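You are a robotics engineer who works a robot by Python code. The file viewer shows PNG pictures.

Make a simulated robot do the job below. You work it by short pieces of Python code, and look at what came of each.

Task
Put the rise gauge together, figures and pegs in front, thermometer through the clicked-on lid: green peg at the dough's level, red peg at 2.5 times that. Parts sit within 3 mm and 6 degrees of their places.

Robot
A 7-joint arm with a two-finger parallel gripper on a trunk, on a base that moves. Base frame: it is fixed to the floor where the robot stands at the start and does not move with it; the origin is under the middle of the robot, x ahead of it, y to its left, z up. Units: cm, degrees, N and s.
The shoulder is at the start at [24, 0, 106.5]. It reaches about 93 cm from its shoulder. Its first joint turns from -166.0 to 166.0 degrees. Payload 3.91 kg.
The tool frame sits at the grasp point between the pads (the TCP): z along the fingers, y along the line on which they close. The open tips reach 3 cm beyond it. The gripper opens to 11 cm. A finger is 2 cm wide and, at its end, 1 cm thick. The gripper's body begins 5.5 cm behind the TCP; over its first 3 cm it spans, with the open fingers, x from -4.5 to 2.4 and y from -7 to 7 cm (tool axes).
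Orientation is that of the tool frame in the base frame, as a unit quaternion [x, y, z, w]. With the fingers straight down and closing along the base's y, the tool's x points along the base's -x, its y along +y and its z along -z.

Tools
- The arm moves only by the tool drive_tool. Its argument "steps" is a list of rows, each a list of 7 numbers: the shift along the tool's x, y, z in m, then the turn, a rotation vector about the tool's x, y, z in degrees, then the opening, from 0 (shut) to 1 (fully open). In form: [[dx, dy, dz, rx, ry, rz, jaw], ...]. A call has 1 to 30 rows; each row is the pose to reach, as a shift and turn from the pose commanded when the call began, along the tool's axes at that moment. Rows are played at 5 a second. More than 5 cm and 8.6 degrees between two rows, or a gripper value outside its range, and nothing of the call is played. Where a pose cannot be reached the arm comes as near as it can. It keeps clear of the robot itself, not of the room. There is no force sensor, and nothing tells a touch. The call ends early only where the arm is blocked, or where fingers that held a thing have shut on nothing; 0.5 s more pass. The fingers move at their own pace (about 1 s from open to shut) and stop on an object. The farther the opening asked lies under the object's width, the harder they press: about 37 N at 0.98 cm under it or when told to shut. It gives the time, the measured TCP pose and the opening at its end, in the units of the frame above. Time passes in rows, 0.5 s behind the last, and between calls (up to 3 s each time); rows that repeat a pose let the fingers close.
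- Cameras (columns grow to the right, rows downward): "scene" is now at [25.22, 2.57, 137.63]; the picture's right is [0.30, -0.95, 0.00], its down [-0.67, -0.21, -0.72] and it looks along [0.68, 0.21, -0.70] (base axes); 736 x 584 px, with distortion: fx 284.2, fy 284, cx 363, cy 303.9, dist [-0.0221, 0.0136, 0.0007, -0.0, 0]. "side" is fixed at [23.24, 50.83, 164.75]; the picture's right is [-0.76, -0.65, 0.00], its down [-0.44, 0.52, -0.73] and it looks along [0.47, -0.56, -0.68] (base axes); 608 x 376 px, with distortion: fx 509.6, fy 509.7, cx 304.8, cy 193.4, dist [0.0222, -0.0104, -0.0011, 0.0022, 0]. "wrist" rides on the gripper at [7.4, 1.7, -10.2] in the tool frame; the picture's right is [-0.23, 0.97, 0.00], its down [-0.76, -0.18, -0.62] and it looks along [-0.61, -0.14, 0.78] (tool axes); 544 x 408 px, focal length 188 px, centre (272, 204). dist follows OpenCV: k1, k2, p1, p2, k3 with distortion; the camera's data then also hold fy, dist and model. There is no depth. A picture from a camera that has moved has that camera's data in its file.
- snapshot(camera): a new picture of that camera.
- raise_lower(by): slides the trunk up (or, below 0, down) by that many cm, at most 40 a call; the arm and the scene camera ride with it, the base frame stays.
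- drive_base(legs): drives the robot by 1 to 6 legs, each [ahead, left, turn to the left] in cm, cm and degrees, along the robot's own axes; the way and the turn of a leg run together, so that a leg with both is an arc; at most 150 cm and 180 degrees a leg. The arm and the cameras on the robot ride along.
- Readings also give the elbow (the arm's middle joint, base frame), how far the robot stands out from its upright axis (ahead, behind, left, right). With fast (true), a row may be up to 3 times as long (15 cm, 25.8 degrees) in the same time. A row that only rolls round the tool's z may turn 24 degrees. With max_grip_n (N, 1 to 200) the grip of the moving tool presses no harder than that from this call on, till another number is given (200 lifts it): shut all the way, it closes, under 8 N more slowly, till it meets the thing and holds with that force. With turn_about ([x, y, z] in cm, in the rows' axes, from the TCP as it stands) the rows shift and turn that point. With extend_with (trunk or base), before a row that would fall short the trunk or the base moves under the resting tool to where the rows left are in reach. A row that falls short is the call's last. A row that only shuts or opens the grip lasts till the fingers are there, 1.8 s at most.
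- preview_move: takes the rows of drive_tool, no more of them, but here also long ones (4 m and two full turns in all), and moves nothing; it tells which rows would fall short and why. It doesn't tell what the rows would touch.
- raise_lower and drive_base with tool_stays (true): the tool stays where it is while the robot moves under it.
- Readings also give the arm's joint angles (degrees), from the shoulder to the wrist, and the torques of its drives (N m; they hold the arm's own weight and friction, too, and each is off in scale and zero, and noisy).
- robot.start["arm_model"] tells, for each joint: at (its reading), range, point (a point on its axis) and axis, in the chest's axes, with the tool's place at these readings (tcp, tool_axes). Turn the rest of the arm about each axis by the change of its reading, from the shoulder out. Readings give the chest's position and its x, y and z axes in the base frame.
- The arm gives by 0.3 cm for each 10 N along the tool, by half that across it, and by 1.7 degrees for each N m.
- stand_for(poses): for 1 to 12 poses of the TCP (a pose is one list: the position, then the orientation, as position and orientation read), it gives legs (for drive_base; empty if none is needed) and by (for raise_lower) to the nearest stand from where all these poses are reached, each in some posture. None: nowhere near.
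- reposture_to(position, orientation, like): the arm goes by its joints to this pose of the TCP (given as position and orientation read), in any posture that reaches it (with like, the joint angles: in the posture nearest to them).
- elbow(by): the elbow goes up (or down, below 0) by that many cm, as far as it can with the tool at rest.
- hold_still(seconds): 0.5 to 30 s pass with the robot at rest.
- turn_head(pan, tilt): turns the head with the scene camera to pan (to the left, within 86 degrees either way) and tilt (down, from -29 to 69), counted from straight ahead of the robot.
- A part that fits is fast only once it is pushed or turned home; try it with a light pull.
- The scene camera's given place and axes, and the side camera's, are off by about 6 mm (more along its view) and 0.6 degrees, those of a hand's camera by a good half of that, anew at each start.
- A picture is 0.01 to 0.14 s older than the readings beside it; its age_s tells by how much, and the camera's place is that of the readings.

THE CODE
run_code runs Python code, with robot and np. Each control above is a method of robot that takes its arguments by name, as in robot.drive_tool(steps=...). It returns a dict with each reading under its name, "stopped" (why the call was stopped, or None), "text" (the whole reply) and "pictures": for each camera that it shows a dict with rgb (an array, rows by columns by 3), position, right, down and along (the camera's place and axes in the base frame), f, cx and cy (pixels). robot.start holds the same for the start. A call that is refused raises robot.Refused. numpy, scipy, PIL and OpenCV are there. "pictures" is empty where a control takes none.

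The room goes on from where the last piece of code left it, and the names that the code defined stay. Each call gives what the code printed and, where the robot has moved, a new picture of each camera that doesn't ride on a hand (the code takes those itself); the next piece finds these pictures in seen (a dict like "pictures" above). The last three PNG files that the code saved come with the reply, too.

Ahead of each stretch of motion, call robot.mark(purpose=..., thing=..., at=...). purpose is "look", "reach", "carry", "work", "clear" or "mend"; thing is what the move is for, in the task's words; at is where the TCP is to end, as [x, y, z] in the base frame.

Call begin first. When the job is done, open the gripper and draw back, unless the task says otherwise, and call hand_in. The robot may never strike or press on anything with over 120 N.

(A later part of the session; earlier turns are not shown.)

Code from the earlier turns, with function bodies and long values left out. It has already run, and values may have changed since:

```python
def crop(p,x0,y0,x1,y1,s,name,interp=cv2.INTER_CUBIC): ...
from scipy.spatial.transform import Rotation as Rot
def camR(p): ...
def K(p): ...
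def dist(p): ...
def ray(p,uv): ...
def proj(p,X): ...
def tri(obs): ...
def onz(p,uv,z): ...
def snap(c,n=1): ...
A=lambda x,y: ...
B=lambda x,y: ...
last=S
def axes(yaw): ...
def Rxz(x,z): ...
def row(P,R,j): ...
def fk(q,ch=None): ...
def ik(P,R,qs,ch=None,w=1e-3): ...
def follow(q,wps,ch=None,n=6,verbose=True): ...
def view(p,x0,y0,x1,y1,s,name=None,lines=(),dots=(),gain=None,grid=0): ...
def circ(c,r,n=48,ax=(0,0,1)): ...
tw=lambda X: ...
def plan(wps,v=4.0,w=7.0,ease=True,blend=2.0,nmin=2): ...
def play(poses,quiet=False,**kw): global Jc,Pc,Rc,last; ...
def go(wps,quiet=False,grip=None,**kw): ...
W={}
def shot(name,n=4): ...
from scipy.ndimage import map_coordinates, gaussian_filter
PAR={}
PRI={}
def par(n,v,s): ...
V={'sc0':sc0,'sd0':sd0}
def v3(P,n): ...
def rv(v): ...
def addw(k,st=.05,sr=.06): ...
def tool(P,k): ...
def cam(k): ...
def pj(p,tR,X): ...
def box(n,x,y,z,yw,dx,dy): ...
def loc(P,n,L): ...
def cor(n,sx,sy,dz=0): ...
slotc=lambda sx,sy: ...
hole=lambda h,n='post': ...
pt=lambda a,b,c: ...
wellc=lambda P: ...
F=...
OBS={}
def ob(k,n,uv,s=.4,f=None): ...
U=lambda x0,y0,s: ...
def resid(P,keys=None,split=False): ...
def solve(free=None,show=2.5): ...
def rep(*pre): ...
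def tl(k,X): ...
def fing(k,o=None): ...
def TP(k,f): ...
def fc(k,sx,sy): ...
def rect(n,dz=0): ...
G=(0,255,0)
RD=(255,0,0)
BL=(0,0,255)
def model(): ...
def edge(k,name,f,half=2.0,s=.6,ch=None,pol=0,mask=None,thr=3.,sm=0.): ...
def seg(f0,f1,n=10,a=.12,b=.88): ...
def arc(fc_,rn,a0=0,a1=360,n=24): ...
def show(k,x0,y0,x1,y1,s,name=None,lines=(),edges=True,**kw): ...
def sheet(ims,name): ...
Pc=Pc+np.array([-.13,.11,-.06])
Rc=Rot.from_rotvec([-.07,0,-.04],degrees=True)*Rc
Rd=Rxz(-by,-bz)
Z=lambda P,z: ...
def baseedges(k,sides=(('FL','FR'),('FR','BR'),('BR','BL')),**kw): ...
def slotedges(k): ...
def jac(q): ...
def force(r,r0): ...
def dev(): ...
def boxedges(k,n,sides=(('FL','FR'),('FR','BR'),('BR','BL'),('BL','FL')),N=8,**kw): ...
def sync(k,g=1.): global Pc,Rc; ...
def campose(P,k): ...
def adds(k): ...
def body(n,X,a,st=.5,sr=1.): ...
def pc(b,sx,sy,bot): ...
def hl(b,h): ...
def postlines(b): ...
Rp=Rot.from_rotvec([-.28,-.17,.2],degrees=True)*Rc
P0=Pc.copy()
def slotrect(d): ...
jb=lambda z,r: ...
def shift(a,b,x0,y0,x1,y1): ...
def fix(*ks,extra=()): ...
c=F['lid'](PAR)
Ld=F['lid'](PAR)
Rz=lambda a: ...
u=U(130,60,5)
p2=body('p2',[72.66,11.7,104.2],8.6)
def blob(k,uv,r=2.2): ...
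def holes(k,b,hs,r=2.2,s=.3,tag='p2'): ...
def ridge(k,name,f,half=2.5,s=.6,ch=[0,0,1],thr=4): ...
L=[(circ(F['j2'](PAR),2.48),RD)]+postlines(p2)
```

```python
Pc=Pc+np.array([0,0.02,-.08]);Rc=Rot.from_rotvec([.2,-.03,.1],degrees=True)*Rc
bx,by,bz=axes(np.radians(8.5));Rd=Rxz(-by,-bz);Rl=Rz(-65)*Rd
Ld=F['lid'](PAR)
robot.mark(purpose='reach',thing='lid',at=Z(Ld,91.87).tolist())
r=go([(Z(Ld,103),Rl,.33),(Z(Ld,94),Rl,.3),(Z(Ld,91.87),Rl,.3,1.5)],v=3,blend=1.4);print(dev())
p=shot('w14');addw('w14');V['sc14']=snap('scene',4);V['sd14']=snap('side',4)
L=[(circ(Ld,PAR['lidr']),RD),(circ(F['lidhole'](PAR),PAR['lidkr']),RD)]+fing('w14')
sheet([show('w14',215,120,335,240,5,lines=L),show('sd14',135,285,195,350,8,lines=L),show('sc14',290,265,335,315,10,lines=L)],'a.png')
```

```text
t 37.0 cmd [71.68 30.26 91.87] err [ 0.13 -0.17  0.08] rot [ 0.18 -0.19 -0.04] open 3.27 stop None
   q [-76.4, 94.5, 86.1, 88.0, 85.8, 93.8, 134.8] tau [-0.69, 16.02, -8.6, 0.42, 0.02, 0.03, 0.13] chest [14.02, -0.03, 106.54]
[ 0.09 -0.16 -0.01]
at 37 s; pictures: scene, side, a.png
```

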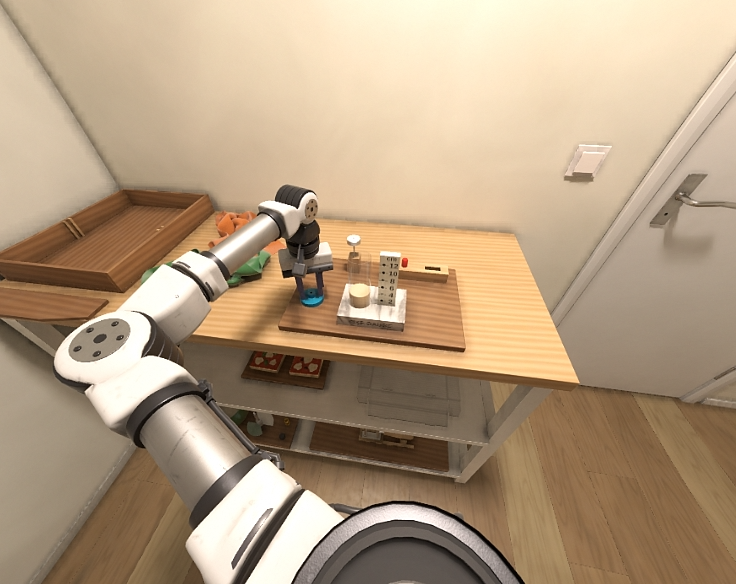

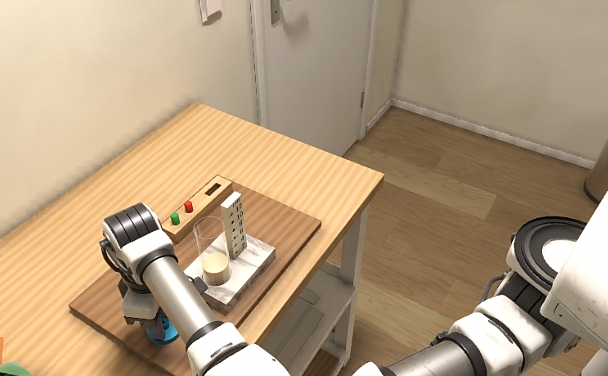

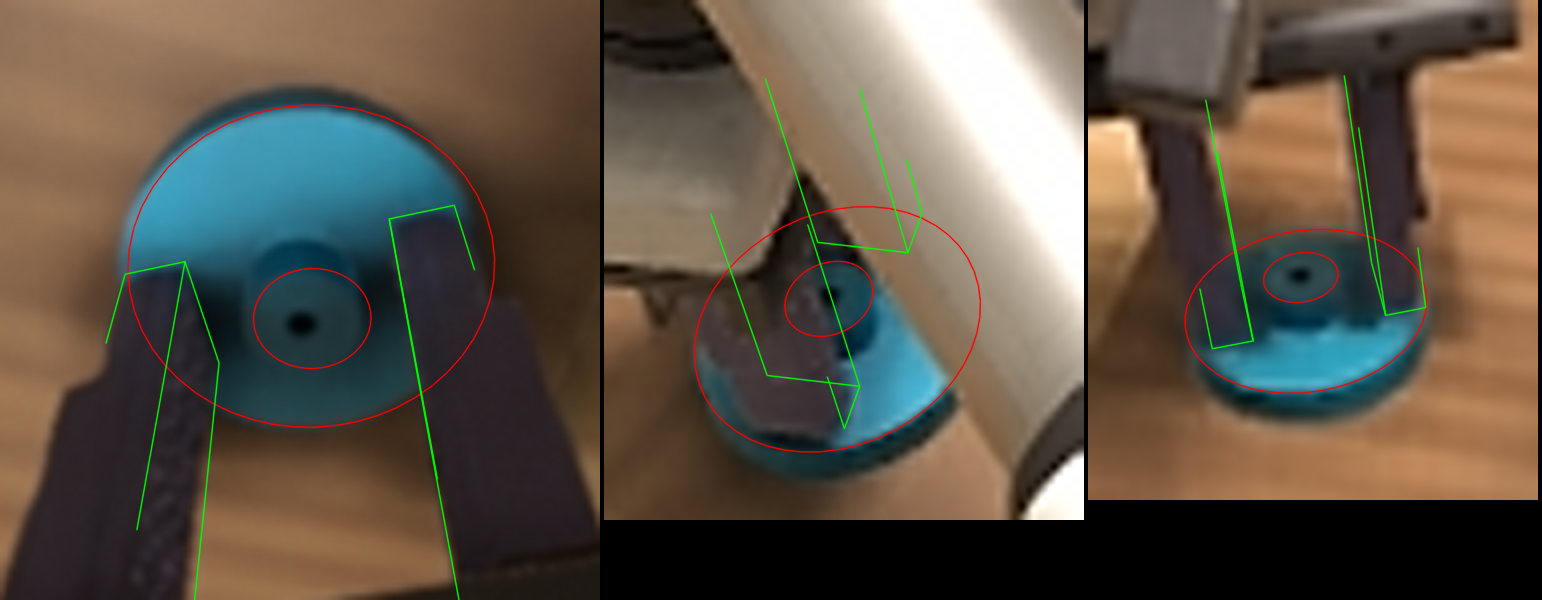

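```python
for n in PAR:
    if n[0]=='w' and '_t' in n: PRI[n]=(0,.08)
    if n[0]=='w' and '_r' in n: PRI[n]=(0,.1)
_addw=addw
def addw(k,st=.08,sr=.1): _addw(k,st,sr)
ob('w14','lidhole',blob('w14',U(215,120,5)(301,324),4),.3);fix('w14')
edge('w14','e lid',arc(F['lid'],'lidr',150,280,10),half=1.5,ch=[0,0,1]);edge('w14','e lid2',arc(F['lid'],'lidr',5,60,5),half=1.5,ch=[1,0,0])
edge('w14','e baseBL',seg(F['base BL'],F['base FL'],10),half=2.5)
holes('sd14',p2,range(2,14,2))
for i,(a_,b_) in enumerate([((1,1),(1,-1)),((1,-1),(-1,-1)),((-1,-1),(-1,1)),((-1,1),(1,1))]): edge('sd14',f'p2t{i}',seg(pc(p2,*a_,0),pc(p2,*b_,0),4,.2,.8),half=1.5,ch=[0,0,1])
solve(show=1.6);rep('wr','p2','j2','do2','lid','base','h12','holev','boardz')
for k in W: print(k,tool(PAR,k)[0]-W[k]['Pc'],v3(PAR,k+'_t'),v3(PAR,k+'_r'))
Pl=Pc.copy();Jt=F['j2'](PAR)
play([(Pl,Rl,0.)],max_grip_n=35)
shot('w15')
assert 1.4<last['opening']<2.1
robot.mark(purpose='carry',thing='lid',at=Z(Jt,106.6).tolist())
r=go([(Z(Pl,105.5),Rl,0),(Z(Pl*.75+Jt*.25,110.3),Rl,0),(Z(Jt,110.3),Rl,0),(Z(Jt,108.6),Rl,0,1.5)],v=3,blend=1.3);print(dev())
p=shot('w16');addw('w16');V['sc16']=snap('scene',6);V['sd16']=snap('side',4);adds('sc16')
L=[(circ(Jt,2.6),RD)]+postlines(p2)+[(rect('base'),G)]
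sheet([show('w16',150,90,350,250,5,lines=L),show('sc16',330,215,400,300,8,lines=L)],'a.png')
```

```text
rms 0.49 {}
rms 0.48 {('w1', 'f-11'): 2.1, ('w13', 'p2h8'): 1.7}
wrt0 -0.18±0.02; wrr0 0.30±0.08; wrt1 -0.10±0.04; wrr1 -0.03±0.07; wrt2 -0.21±0.08; wrr2 -0.07±0.07; basex 72.26±0.03; basey 14.63±0.04; basez 90.62±0.08; basea 8.51±0.10; basedx 11.04±0.02; basedy 15.02±0.03; boardz 87.41±0.11; holev 1.07±0.02; h12 -2.26±0.03; lidx 71.69±0.04; lidy 30.20±0.05; lidz 88.77±0.09; lidkz 89.80±0.09; lidr 2.97±0.01; lidkr 0.90±0.03; j2x 71.76±0.04; j2y 17.78±0.04; j2z 102.98±0.09; do2z 93.88±0.09; p2t0 72.71±0.05; p2r0 -0.11±0.18; p2t1 11.69±0.05; p2r1 0.02±0.20; p2t2 104.31±0.09; p2r2 8.23±0.48
w0 [-0.01  0.09  0.01] [-0.01  0.03  0.  ] [0.01 0.02 0.03]
w1 [-0.12  0.19 -0.11] [0.12 0.03 0.06] [ 0.05 -0.01 -0.04]
w2 [-0.16  0.06 -0.05] [-0.05 -0.05  0.01] [-0.01  0.06 -0.01]
w3 [ 0.03 -0.04  0.04] [ 0.01 -0.04  0.  ] [-0.02 -0.03  0.  ]
w4 [ 0.06  0.02 -0.08] [-0.01 -0.06  0.  ] [-0.04  0.01 -0.01]
w5 [ 0.   -0.06  0.09] [ 0.07 -0.04  0.05] [-0.03 -0.02  0.02]
w6 [ 0.06  0.06 -0.1 ] [ 0.03 -0.01 -0.05] [ 0.01 -0.03 -0.06]
w7 [ 0.02 -0.    0.07] [-0.04  0.04 -0.02] [ 0.01 -0.   -0.01]
w8 [-0.01  0.02 -0.12] [ 0.01  0.01 -0.02] [ 0.   -0.02  0.01]
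w9 [-0.01 -0.02 -0.11] [-0.02 -0.05  0.02] [-0.02  0.01  0.02]
w10 [-0.06 -0.02  0.81] [-0.  0.  0.] [0.   0.   0.01]
w11 [ 0.04 -0.09 -0.11] [ 0.04  0.03 -0.03] [ 0.01 -0.01  0.01]
w12 [-0.06 -0.02  1.22] [-0.01  0.03  0.04] [0.01 0.   0.01]
w13 [-0.02 -0.   -0.07] [-0.09  0.   -0.01] [-0.04 -0.03  0.03]
w14 [ 0.06 -0.09 -0.05] [-0.06  0.07 -0.05] [-0.01  0.02  0.  ]
t 37.8 cmd [71.68 30.26 91.87] err [ 0.09 -0.15  0.1 ] rot [ 0.18 -0.19 -0.04] open 1.66 stop None
   q [-76.4, 94.5, 86.2, 88.0, 85.8, 93.9, 134.8] tau [0.51, 15.72, -7.95, 0.24, -0.15, 0.04, 0.07] chest [14.0, -0.03, 106.54]
t 40.9 cmd [ 71.76  17.78 108.6 ] err [ 0.11 -0.08  0.11] rot [ 0.18 -0.19 -0.04] open 1.66 stop None
   q [-68.8, 108.6, 74.2, 90.6, 70.9, 104.6, 119.8] tau [0.0, 15.09, -8.33, -1.56, -0.09, 0.09, 0.11] chest [14.02, -0.03, 106.53]
[ 0.03 -0.1   0.05]
at 41 s; pictures: scene, side, a.png
```

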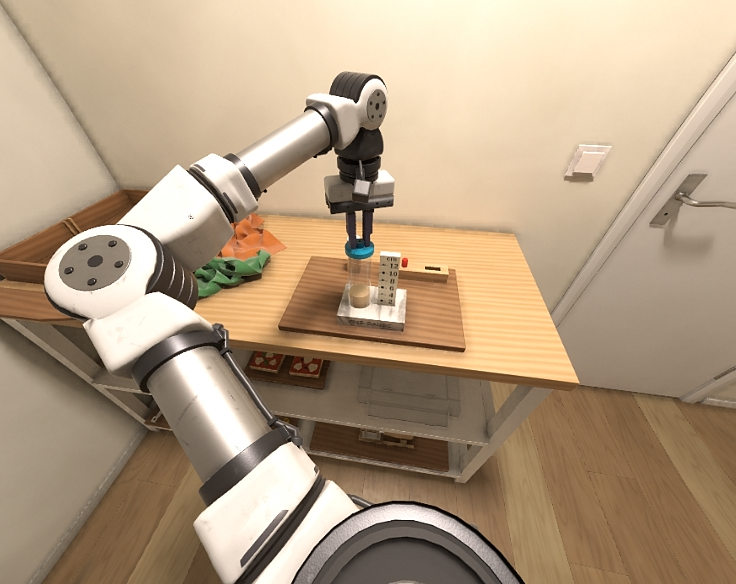

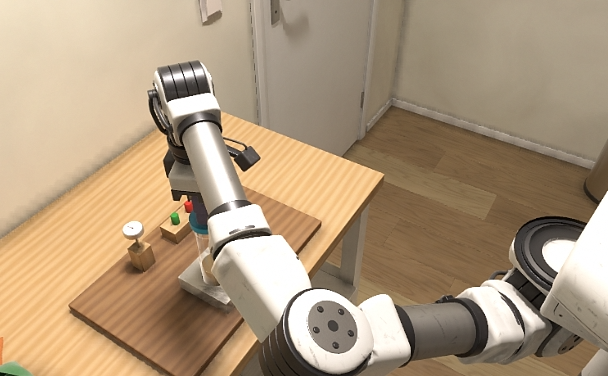

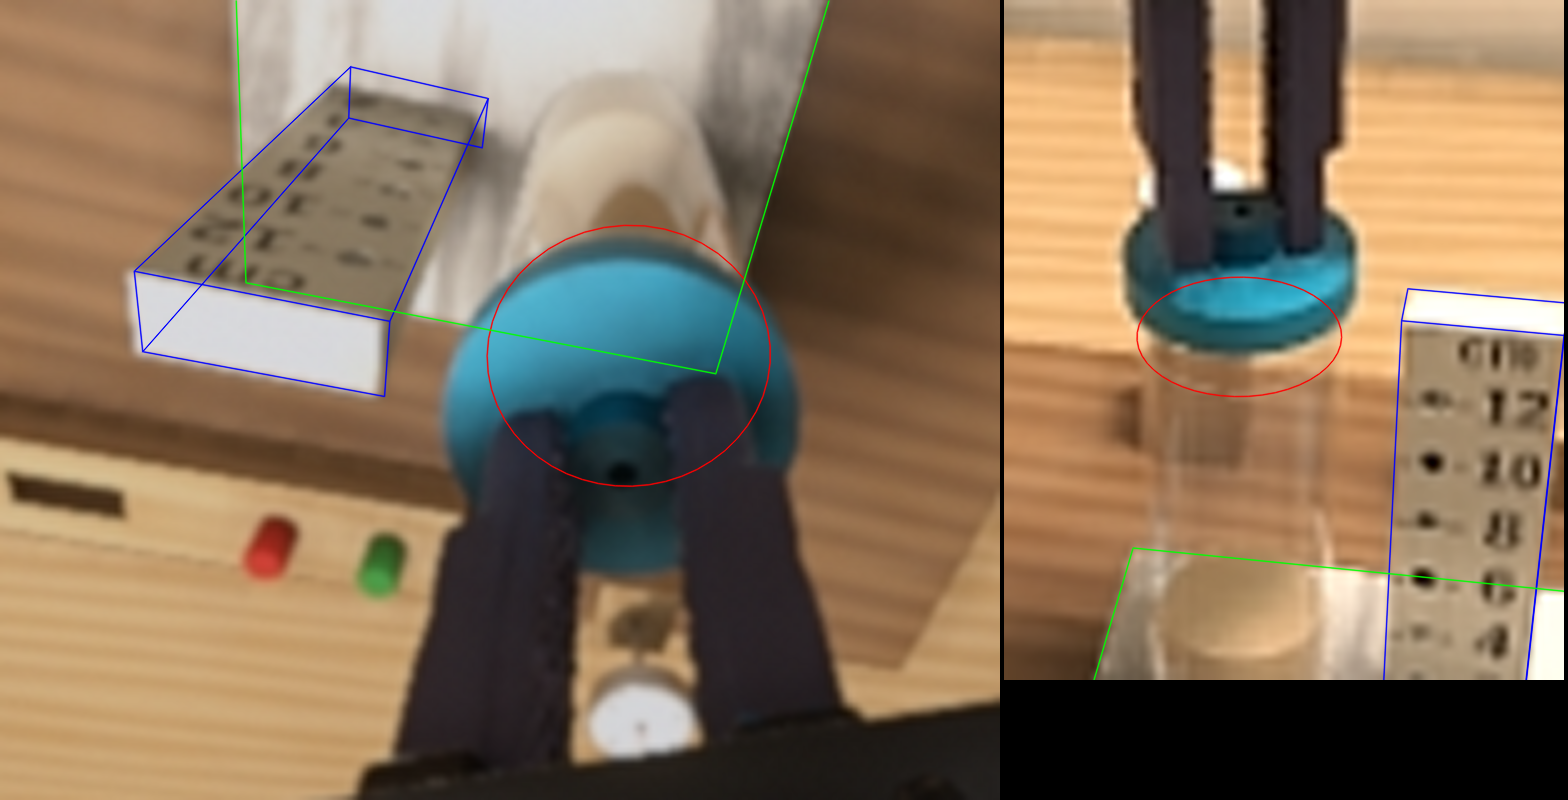

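```python
def posttop(k,b,N=6,half=2,tag='p2'):
    for i,(a_,b_) in enumerate([((1,1),(1,-1)),((1,-1),(-1,-1)),((-1,-1),(-1,1)),((-1,1),(1,1))]): edge(k,f'{tag}t{i}',seg(pc(b,*a_,0),pc(b,*b_,0),N,.15,.85),half=half,ch=[0,0,1])
u=U(150,90,5)
l2=body('l2',Pc-[0,0,3.05],0,.3,.7)
def larc(b,a0,a1,n):
    t=np.radians(np.linspace(a0,a1,n));D=np.stack([np.cos(t),np.sin(t),0*t],1);return b(lambda P:P['lidr']*D)
lh=lambda b:b(lambda P:[0,0,P['lidkz']-P['lidz']])
ob('w16','therm',u(641,727));ob('w16','l2h',blob('w16',u(623,473),4),.3,lh(l2));ob('sc16','l2h',blob('sc16',U(330,215,8)(1243-1004,210),2),.4,lh(l2))
for it in range(2):
    posttop('w16',p2);edge('w16','e baseFL',seg(F['base FL'],F['base FR']));edge('w16','e baseFR',seg(F['base FR'],F['base BR'],8,.1,.55));edge('w16','e baseBL',seg(F['base FL'],F['base BL'],8,.1,.6))
    edge('w16','e th',arc(F['therm'],'thr',100,280,8),half=1.5,ch=[0,0,1])
    baseedges('sc16',(('FL','FR'),('FR','BR')));holes('sc16',p2,range(2,14,2))
    edge('w16','l2a',larc(l2,125,305,16),ch=[0,0,1]);edge('w16','l2b',larc(l2,15,50,5),ch=[1,0,0]);edge('sc16','l2a',larc(l2,110,280,10),half=1.2,ch=[0,0,1])
    solve(show=1.6)
rep('l2','j2','p2','wr');print(tool(PAR,'w16')[0]-Pc,(Rot.from_matrix(tool(PAR,'w16')[1])*Rl.inv()).as_rotvec(degrees=True),wellc(PAR))
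L=[(larc(l2,0,360,49)(PAR),RD)]+postlines(p2)
sheet([show('w16',150,90,350,250,5,lines=L),show('sc16',330,215,400,300,8,lines=L)],'a.png')
```

```text
rms 0.5 {('w1', 'f-11'): 2.1, ('w13', 'p2h8'): 1.8, ('w16', 'l2b'): 2.0}
rms 0.49 {('w1', 'f-11'): 2.1, ('w13', 'p2h8'): 1.8, ('w16', 'l2b'): 2.0}
wrt0 -0.17±0.02; wrr0 0.31±0.08; wrt1 -0.10±0.04; wrr1 -0.03±0.07; wrt2 -0.22±0.08; wrr2 -0.07±0.07; j2x 71.75±0.04; j2y 17.75±0.04; j2z 103.00±0.09; p2t0 72.71±0.04; p2r0 -0.07±0.16; p2t1 11.66±0.04; p2r1 0.02±0.18; p2t2 104.32±0.08; p2r2 8.31±0.43; l2t0 71.79±0.05; l2r0 -0.12±0.57; l2t1 17.72±0.04; l2r1 0.09±0.54; l2t2 105.59±0.10; l2r2 0.05±0.70
[ 0.04 -0.02  0.07] [ 0.16 -0.25 -0.17] [71.78 17.76 90.64]
at 41 s; pictures: a.png
```

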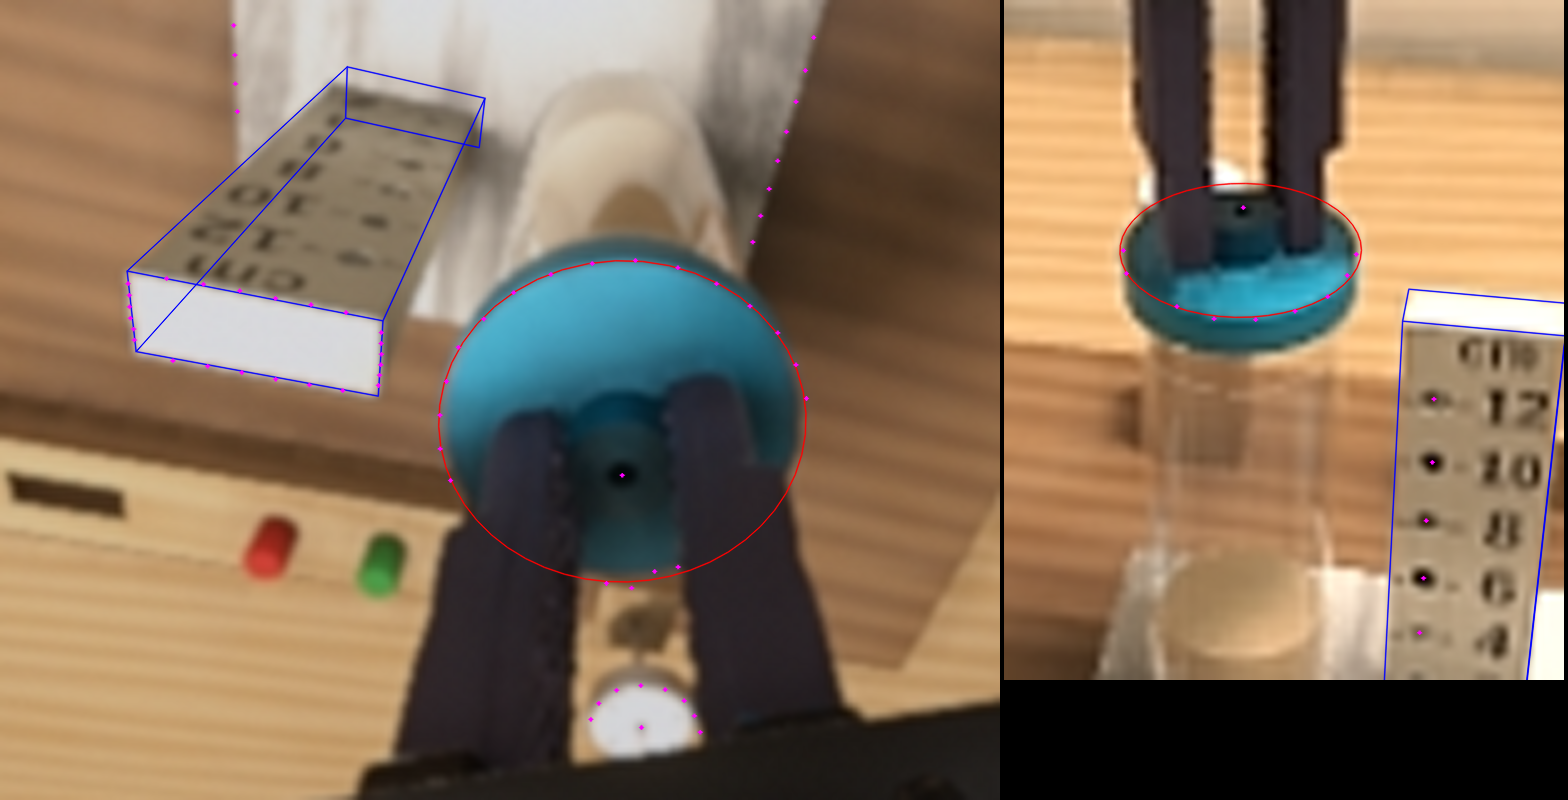

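```python
OBS.pop(('w16','l2b'))
Pl=Pc+np.array([-.04,.03,0]);r16=last
robot.mark(purpose='carry',thing='lid',at=Z(Pl,106.4).tolist())
r=play([(Z(Pl,z),Rl,0) for z in(108.3,107.8,107.3,106.9,106.65)]);print(force(r,r16),dev())
def regw(k):
    shot(k);addw(k)
    for it in range(2):
        posttop(k,p2,half=3);edge(k,'e baseFL',seg(F['base FL'],F['base FR']));edge(k,'e baseFR',seg(F['base FR'],F['base BR'],8,.1,.5));edge(k,'e baseBL',seg(F['base FL'],F['base BL'],8,.1,.5));fix(k)
    print(k,'tool',tool(PAR,k)[0],'dev',tool(PAR,k)[0]-Pc)
regw('w17');print(blob('w17',OBS[('w16','l2h')][2],4)-OBS[('w16','l2h')][2])
V['sc17']=snap('scene',4)
sheet([show('w17',150,90,350,250,4),show('sc17',330,215,400,300,8)],'a.png')
```

```text
t 42.1 cmd [ 71.72  17.81 106.65] err [-0.03 -0.13  0.48] rot [ 0.53 -0.56 -0.15] open 1.66 stop None
   q [-69.4, 107.3, 75.1, 92.7, 72.1, 103.1, 119.0] tau [-0.32, 11.0, -4.85, 0.01, -0.36, 0.09, 0.04] chest [13.93, 0.02, 106.55]
[ -0.7   -0.9  -10.62] [-0.11 -0.12  0.46]
rms 0.48 {}
rms 0.48 {}
w17 tool [ 71.67  17.71 107.1 ] dev [-0.05 -0.1   0.45]
[-0.13 -0.09]
at 42 s; pictures: scene, side, a.png
```

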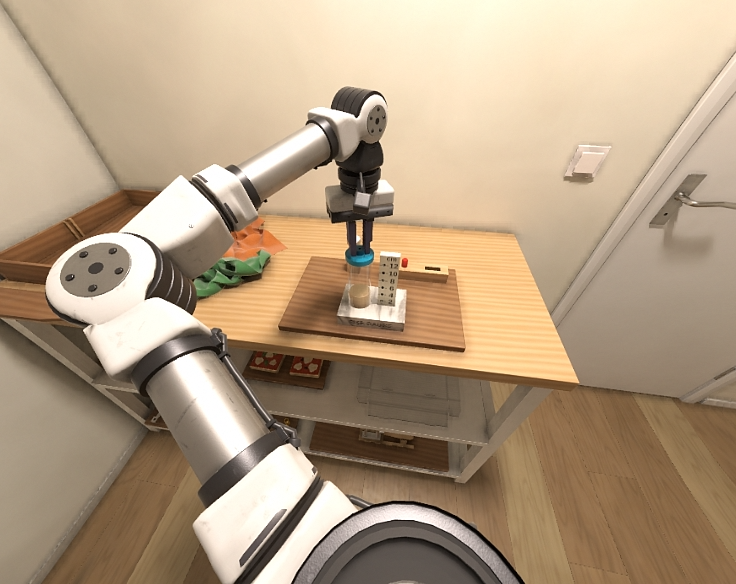

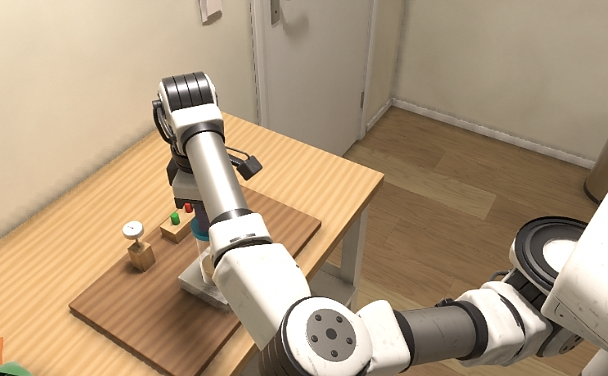

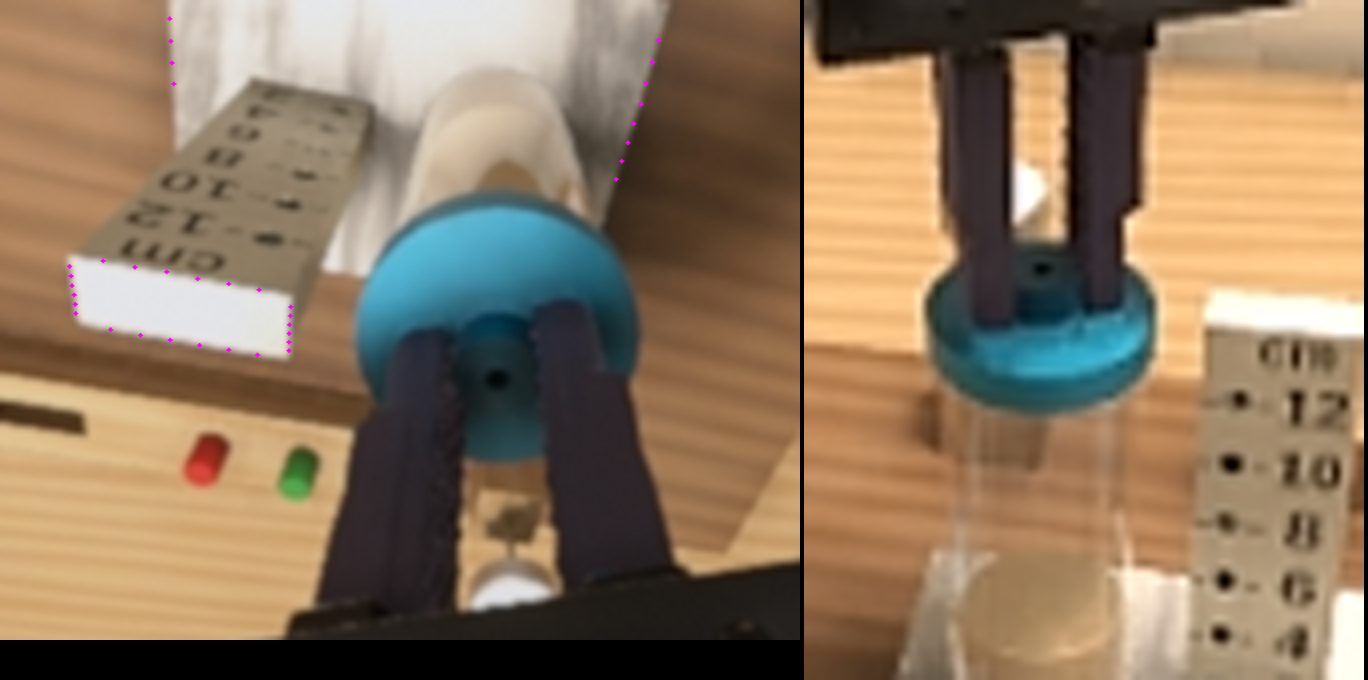

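```python
par('lidh',1.1,.5);par('lidr2',2.9,.1);adds('sc17');V['sd17']=snap('side',6)
l3=body('l3',[71.66,17.67,104.02],0,.3,2)
def larc2(b,a0,a1,n,bot=0):
    t=np.radians(np.linspace(a0,a1,n));D=np.stack([np.cos(t),np.sin(t),0*t],1);return b(lambda P:P['lidr2']*D-[0,0,bot*P['lidh']])
Y=[.3,.59,.11]
ob('w17','l3h',blob('w17',OBS[('w16','l2h')][2],4),.3,lh(l3));ob('sc17','l3h',blob('sc17',U(330,215,8)(1042-804,268),2),.4,lh(l3))
for it in range(3):
    baseedges('sc17',(('FL','FR'),('FR','BR')));holes('sc17',p2,range(2,14,2))
    for w_,s_,b in(('w16','sc16',l2),('w17','sc17',l3)):
        edge(w_,'l2a',larc2(b,165,250,10),ch=Y,half=1.5);edge(w_,'l2c',larc2(b,165,250,10,1),ch=Y,half=2);edge(w_,'l2b',larc2(b,15,50,5),ch=[-1,0,1]);edge(w_,'l2d',larc2(b,110,135,4),ch=[-1,0,1]);edge(w_,'l2e',larc2(b,285,310,4),ch=[-1,0,1])
        edge(s_,'l2a',larc2(b,160,250,8),half=1.2,ch=Y);edge(s_,'l2c',larc2(b,115,280,12,1),half=1.5,ch=Y);edge(s_,'l2d',larc2(b,285,320,3),half=1.5,ch=Y);edge(s_,'l2e',larc2(b,75,108,3),half=1.5,ch=Y)
    fix('sc17','w17',extra=['l2','l3','lidh','lidr2'])
rep('l2','l3','lidh','lidr2','j2')
for k in('w16','w17'):print((Rot.from_matrix(tool(PAR,k)[1])*Rl.inv()).as_rotvec(degrees=True))
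print('dough shift',shift(V['sc16'],V['sc17'],348,283,371,300),shift(V['sc16'],V['sc17'],378,250,402,305))
print('lid in hand',shift(W['w16'],W['w17'],262,139,290,147),shift(W['w16'],W['w17'],266,166,282,190))
L=[(larc2(l3,0,360,49,b)(PAR),RD) for b in(0,1)]+[(circ(F['j2'](PAR),2.6),G)]
sheet([show('w17',230,100,320,215,6,lines=L),show('sc17',340,235,385,300,10,lines=L),show('sd17',180,205,230,270,10,lines=L)],'a.png')
```

```text
rms 0.48 {}
rms 0.48 {}
rms 0.48 {}
j2x 71.75±0.04; j2y 17.75±0.04; j2z 103.00±0.09; l2t0 71.74±0.03; l2r0 0.19±0.51; l2t1 17.69±0.02; l2r1 -0.12±0.49; l2t2 105.58±0.05; l2r2 -0.01±0.69; lidh 1.06±0.04; lidr2 2.88±0.02; l3t0 71.63±0.04; l3r0 1.31±0.72; l3t1 17.66±0.02; l3r1 -1.31±0.67; l3t2 104.02±0.06; l3r2 -0.28±1.78
[ 0.16 -0.25 -0.17]
[ 0.37 -0.56 -0.16]
dough shift [0.17 0.37] [-0.01  0.15]
lid in hand [-0.05 -0.03] [0.01 0.03]
at 42 s; pictures: a.png
```

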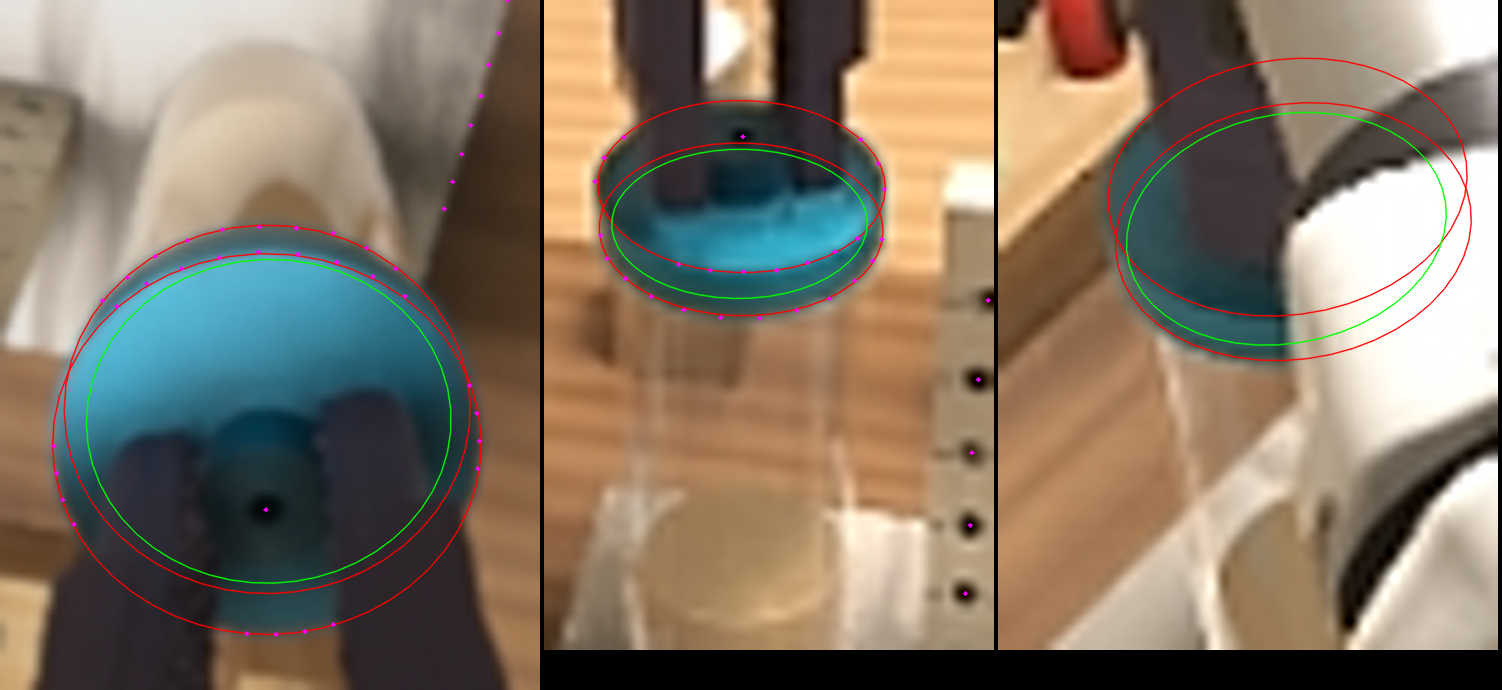

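```python
Pl2=Pl+np.array([.11,.09,0])
robot.mark(purpose='mend',thing='lid',at=Z(Pl2,106.4).tolist())
r=play([(Z(Pl,107.15),Rl,0),(Z(Pl2,107.3),Rl,0)]+[(Z(Pl2,z),Rl,0) for z in(107.2,107.05,106.9,106.7)]);print(force(r,r16),dev())
regw('w18');print((Rot.from_matrix(tool(PAR,'w18')[1])*Rl.inv()).as_rotvec(degrees=True))
V['sc18']=snap('scene',4)
sheet([show('w18',150,90,350,250,4),show('sc18',330,215,400,300,8)],'a.png')
```

```text
t 43.6 cmd [ 71.83  17.9  106.7 ] err [-0.01 -0.01  0.01] rot [ 0.07 -0.22 -0.26] open 1.66 stop None
   q [-69.3, 107.0, 75.4, 92.3, 72.2, 103.1, 119.3] tau [-0.43, 14.71, -8.56, -1.14, 0.02, 0.05, 0.05] chest [13.88, -0.03, 106.42]
[ 0.18  0.2  -0.14] [-0.08 -0.   -0.03]
rms 0.48 {}
rms 0.48 {}
w18 tool [ 71.81  17.85 106.68] dev [-0.02 -0.04 -0.02]
[ 0.1  -0.21 -0.19]
at 44 s; pictures: scene, side, a.png
```

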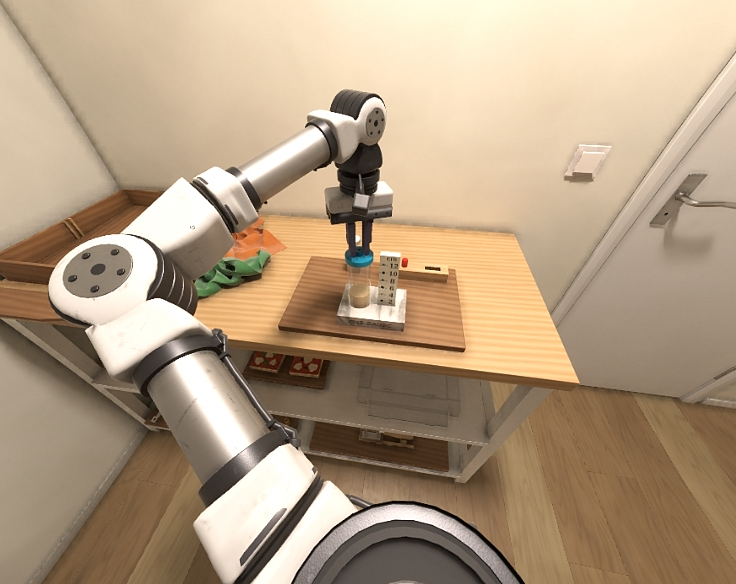

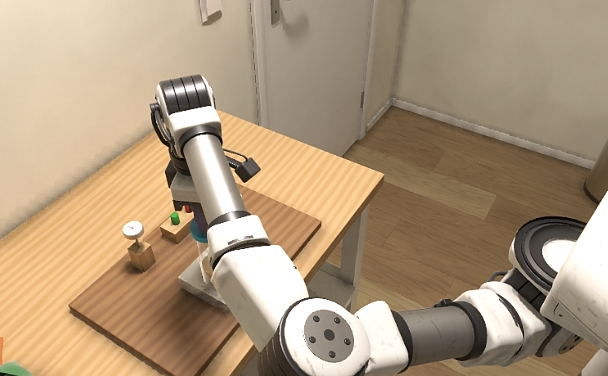

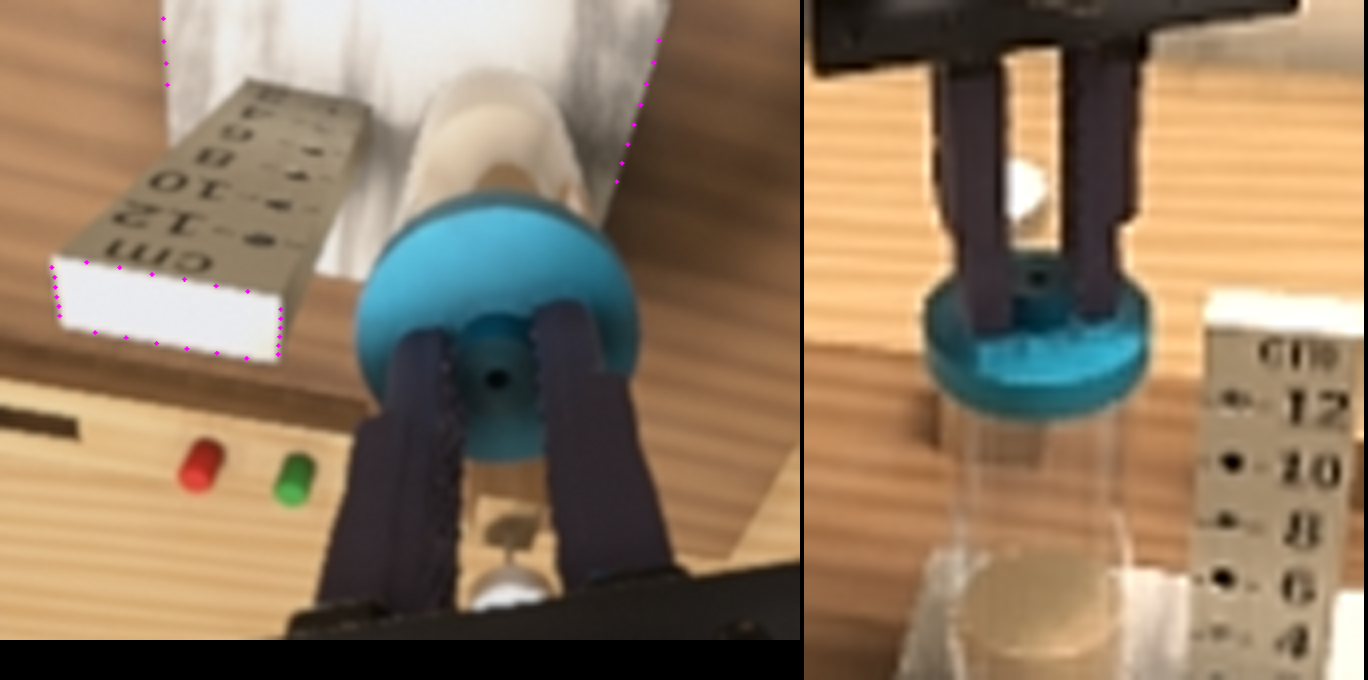

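```python
r18=last
robot.mark(purpose='work',thing='lid',at=Z(Pl2,106.3).tolist())
r=play([(Z(Pl2,z),Rl,0) for z in(106.45,106.15,105.85,105.55,105.3,105.15)]);print(force(r,r18),dev())
regw('w19');print((Rot.from_matrix(tool(PAR,'w19')[1])*Rl.inv()).as_rotvec(degrees=True),shift(W['w16'],W['w19'],266,166,282,190))
V['sc19']=snap('scene',4)
sheet([show('w19',150,90,350,250,4),show('sc19',330,215,400,320,7)],'a.png')
```

```text
t 45.1 cmd [ 71.83  17.9  105.15] err [-0.1  -0.12  1.41] rot [ 0.31 -0.63 -0.04] open 1.66 stop None
   q [-69.4, 106.6, 75.6, 92.9, 72.7, 102.5, 119.1] tau [-0.08, 6.35, 0.38, 1.71, -0.5, 0.28, 0.11] chest [13.89, -0.01, 106.6]
[ -1.85  -1.5  -24.51] [-0.2  -0.13  1.24]
rms 0.47 {}
rms 0.47 {}
w19 tool [ 71.75  17.78 106.37] dev [-0.08 -0.11  1.22]
[ 0.19 -0.61 -0.11] [-0.02  0.1 ]
at 45 s; pictures: scene, side, a.png
```

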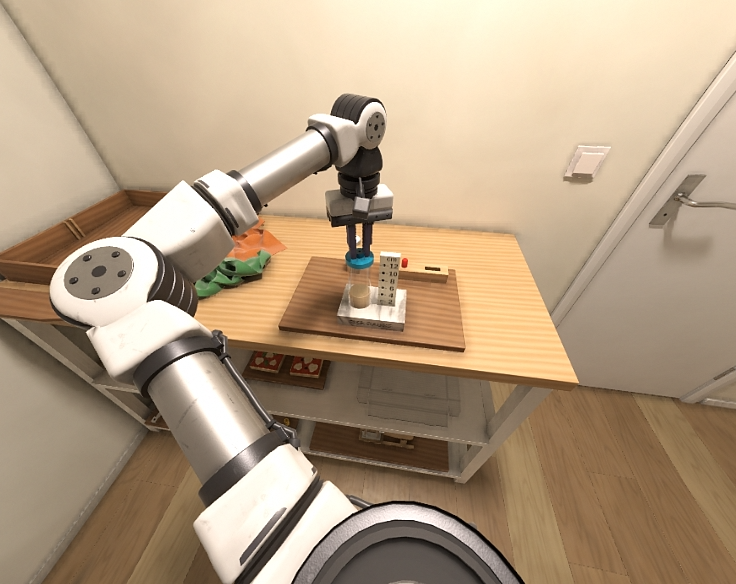

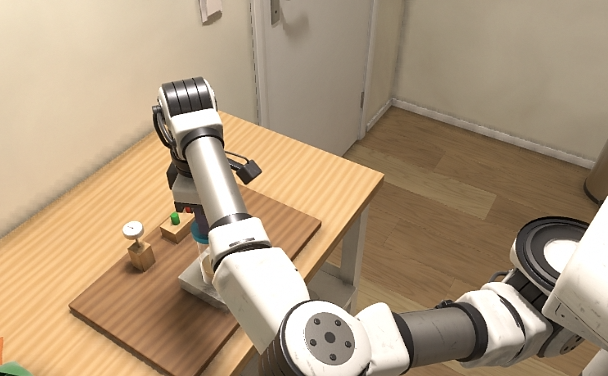

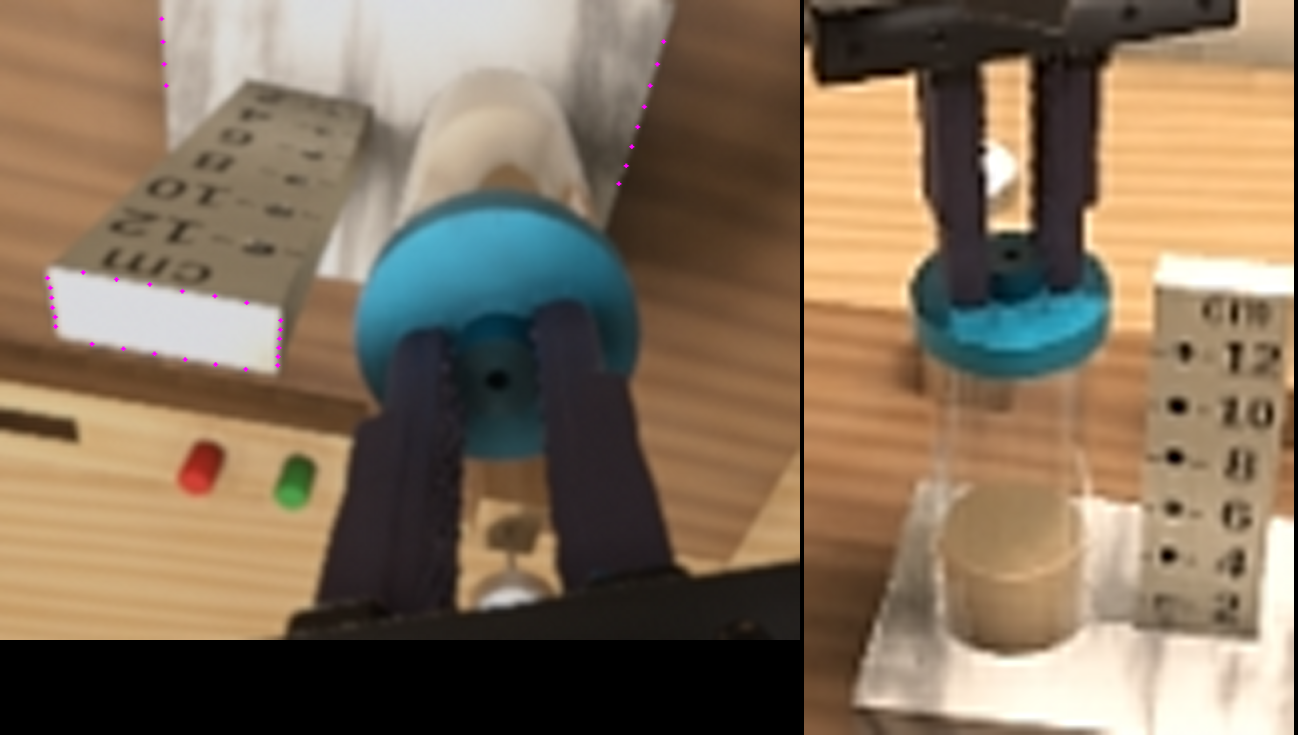

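```python
V['sd19']=snap('side',4)
Pl3=Pl2+np.array([-.04,-.06,0])
robot.mark(purpose='work',thing='lid',at=Z(Pl3,106.8).tolist())
r=play([(Z(Pl2,105.7),Rl,0),(Z(Pl3,106.3),Rl,0),(Z(Pl3,106.6),Rl,0),(Z(Pl3,106.8),Rl,0)]);print(force(r,r18),dev())
regw('w20');V['sc20']=snap('scene',4);V['sd20']=snap('side',4)
print('dough',shift(V['sc19'],V['sc20'],348,283,371,300),'post',shift(V['sc19'],V['sc20'],378,250,402,305),'lid',shift(V['sc19'],V['sc20'],346,255,372,272))
print('dough in wrist',shift(W['w19'],W['w20'],262,113,290,124),shift(W['w18'],W['w20'],262,113,290,124))
sheet([show(k,340,240,400,320,8,edges=False) for k in('sc18','sc19','sc20')],'a.png')
```

```text
t 46.4 cmd [ 71.79  17.84 106.8 ] err [-0.01 -0.13 -0.03] rot [-0.04 -0.25 -0.15] open 1.66 stop None
   q [-69.3, 106.9, 75.2, 92.3, 72.1, 103.2, 119.3] tau [0.21, 15.96, -8.87, -1.46, -0.23, 0.29, 0.12] chest [13.97, 0.05, 106.43]
[-1.35 -0.54  1.97] [-0.05 -0.13 -0.04]
rms 0.47 {}
rms 0.47 {}
w20 tool [ 71.8   17.82 106.73] dev [ 0.01 -0.02 -0.07]
dough [-0.13 -0.95] post [ 0.01 -0.29] lid [-0.04 -1.9 ]
dough in wrist [-0.09  0.24] [0.7  0.35]
at 46 s; pictures: scene, side, a.png
```

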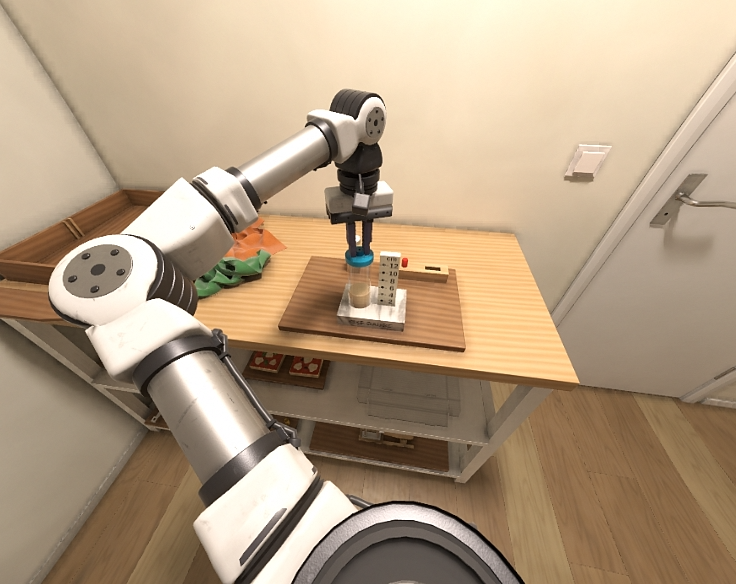

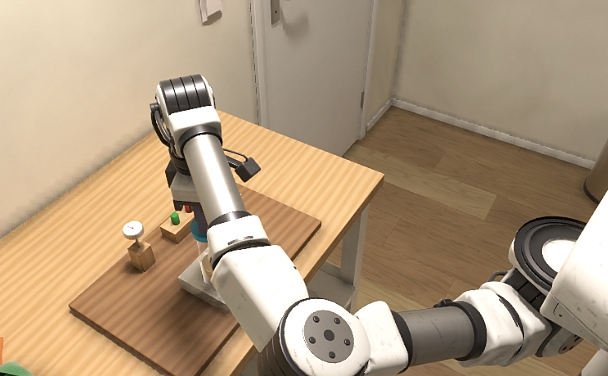

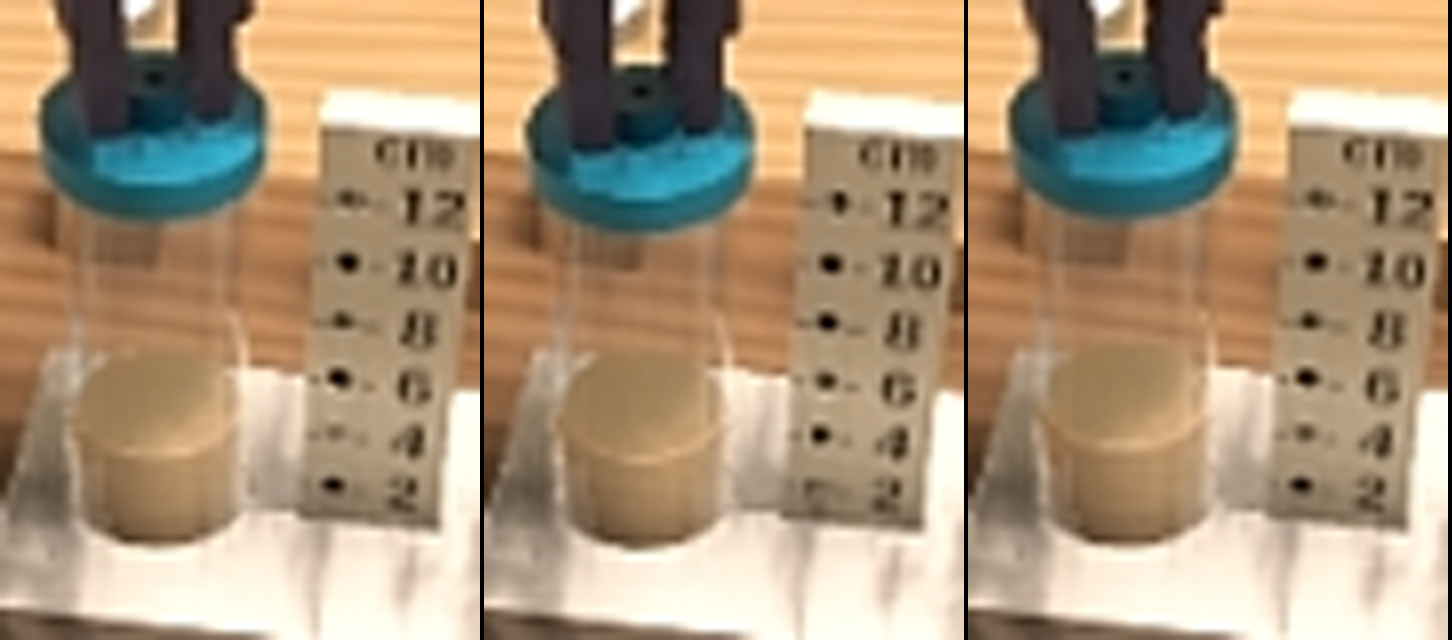

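```python
print('dough rim',shift(V['sc19'],V['sc20'],352,293,368,301))
robot.mark(purpose='clear',thing='lid',at=Z(Pl3,109.5).tolist())
Pl3=Pl3+np.array([-.02,-.04,0])
r=play([(Z(Pl3,106.5),Rl,0),(Z(Pl3,106.3),Rl,0),(Z(Pl3,106.3),Rl,.3)])
regw('w21')
par('thh',1.1,.5)
thb=lambda P:F['therm'](P)-[0,0,P['thh']]
for it in range(2):
    edge('sd0','thb',arc(thb,'thr',100,215,8),half=1.5,ch=[0,0,1]);edge('sc0','thb',arc(thb,'thr',140,260,8),half=1.5,ch=[1,0,-1]);edge('w16','thb',arc(thb,'thr',150,250,6),half=1.5,ch=[1,0,-1]);fix(extra=['thh'])
rep('th')
L=[(circ(F['therm'](PAR),PAR['thr']),RD),(circ(thb(PAR),PAR['thr']),G),(np.array([F['therm'](PAR),F['therm'](PAR)-[0,0,10]]),BL)]
sheet([show('sd0',115,215,160,275,11,lines=L),show('sc0',340,228,368,276,14,lines=L),show('w4',140,160,205,240,8,lines=L)],'a.png')
```

```text
dough rim [-0.38 -1.62]
t 47.5 cmd [ 71.77  17.8  106.3 ] err [ 0.01 -0.12  0.17] rot [-0.04 -0.25 -0.15] open 3.33 stop None
   q [-69.3, 106.7, 75.5, 92.7, 72.3, 102.9, 119.1] tau [0.12, 14.76, -7.66, -1.34, -0.09, 0.16, 0.1] chest [13.95, 0.04, 106.45]
rms 0.47 {}
rms 0.47 {}
w21 tool [ 71.79  17.78 106.37] dev [ 0.02 -0.02  0.07]
rms 0.47 {}
rms 0.47 {}
thx 85.95±0.04; thy 23.83±0.04; thz 97.79±0.09; thr 1.72±0.01; thh 1.08±0.04
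at 48 s; pictures: scene, side, a.png
```

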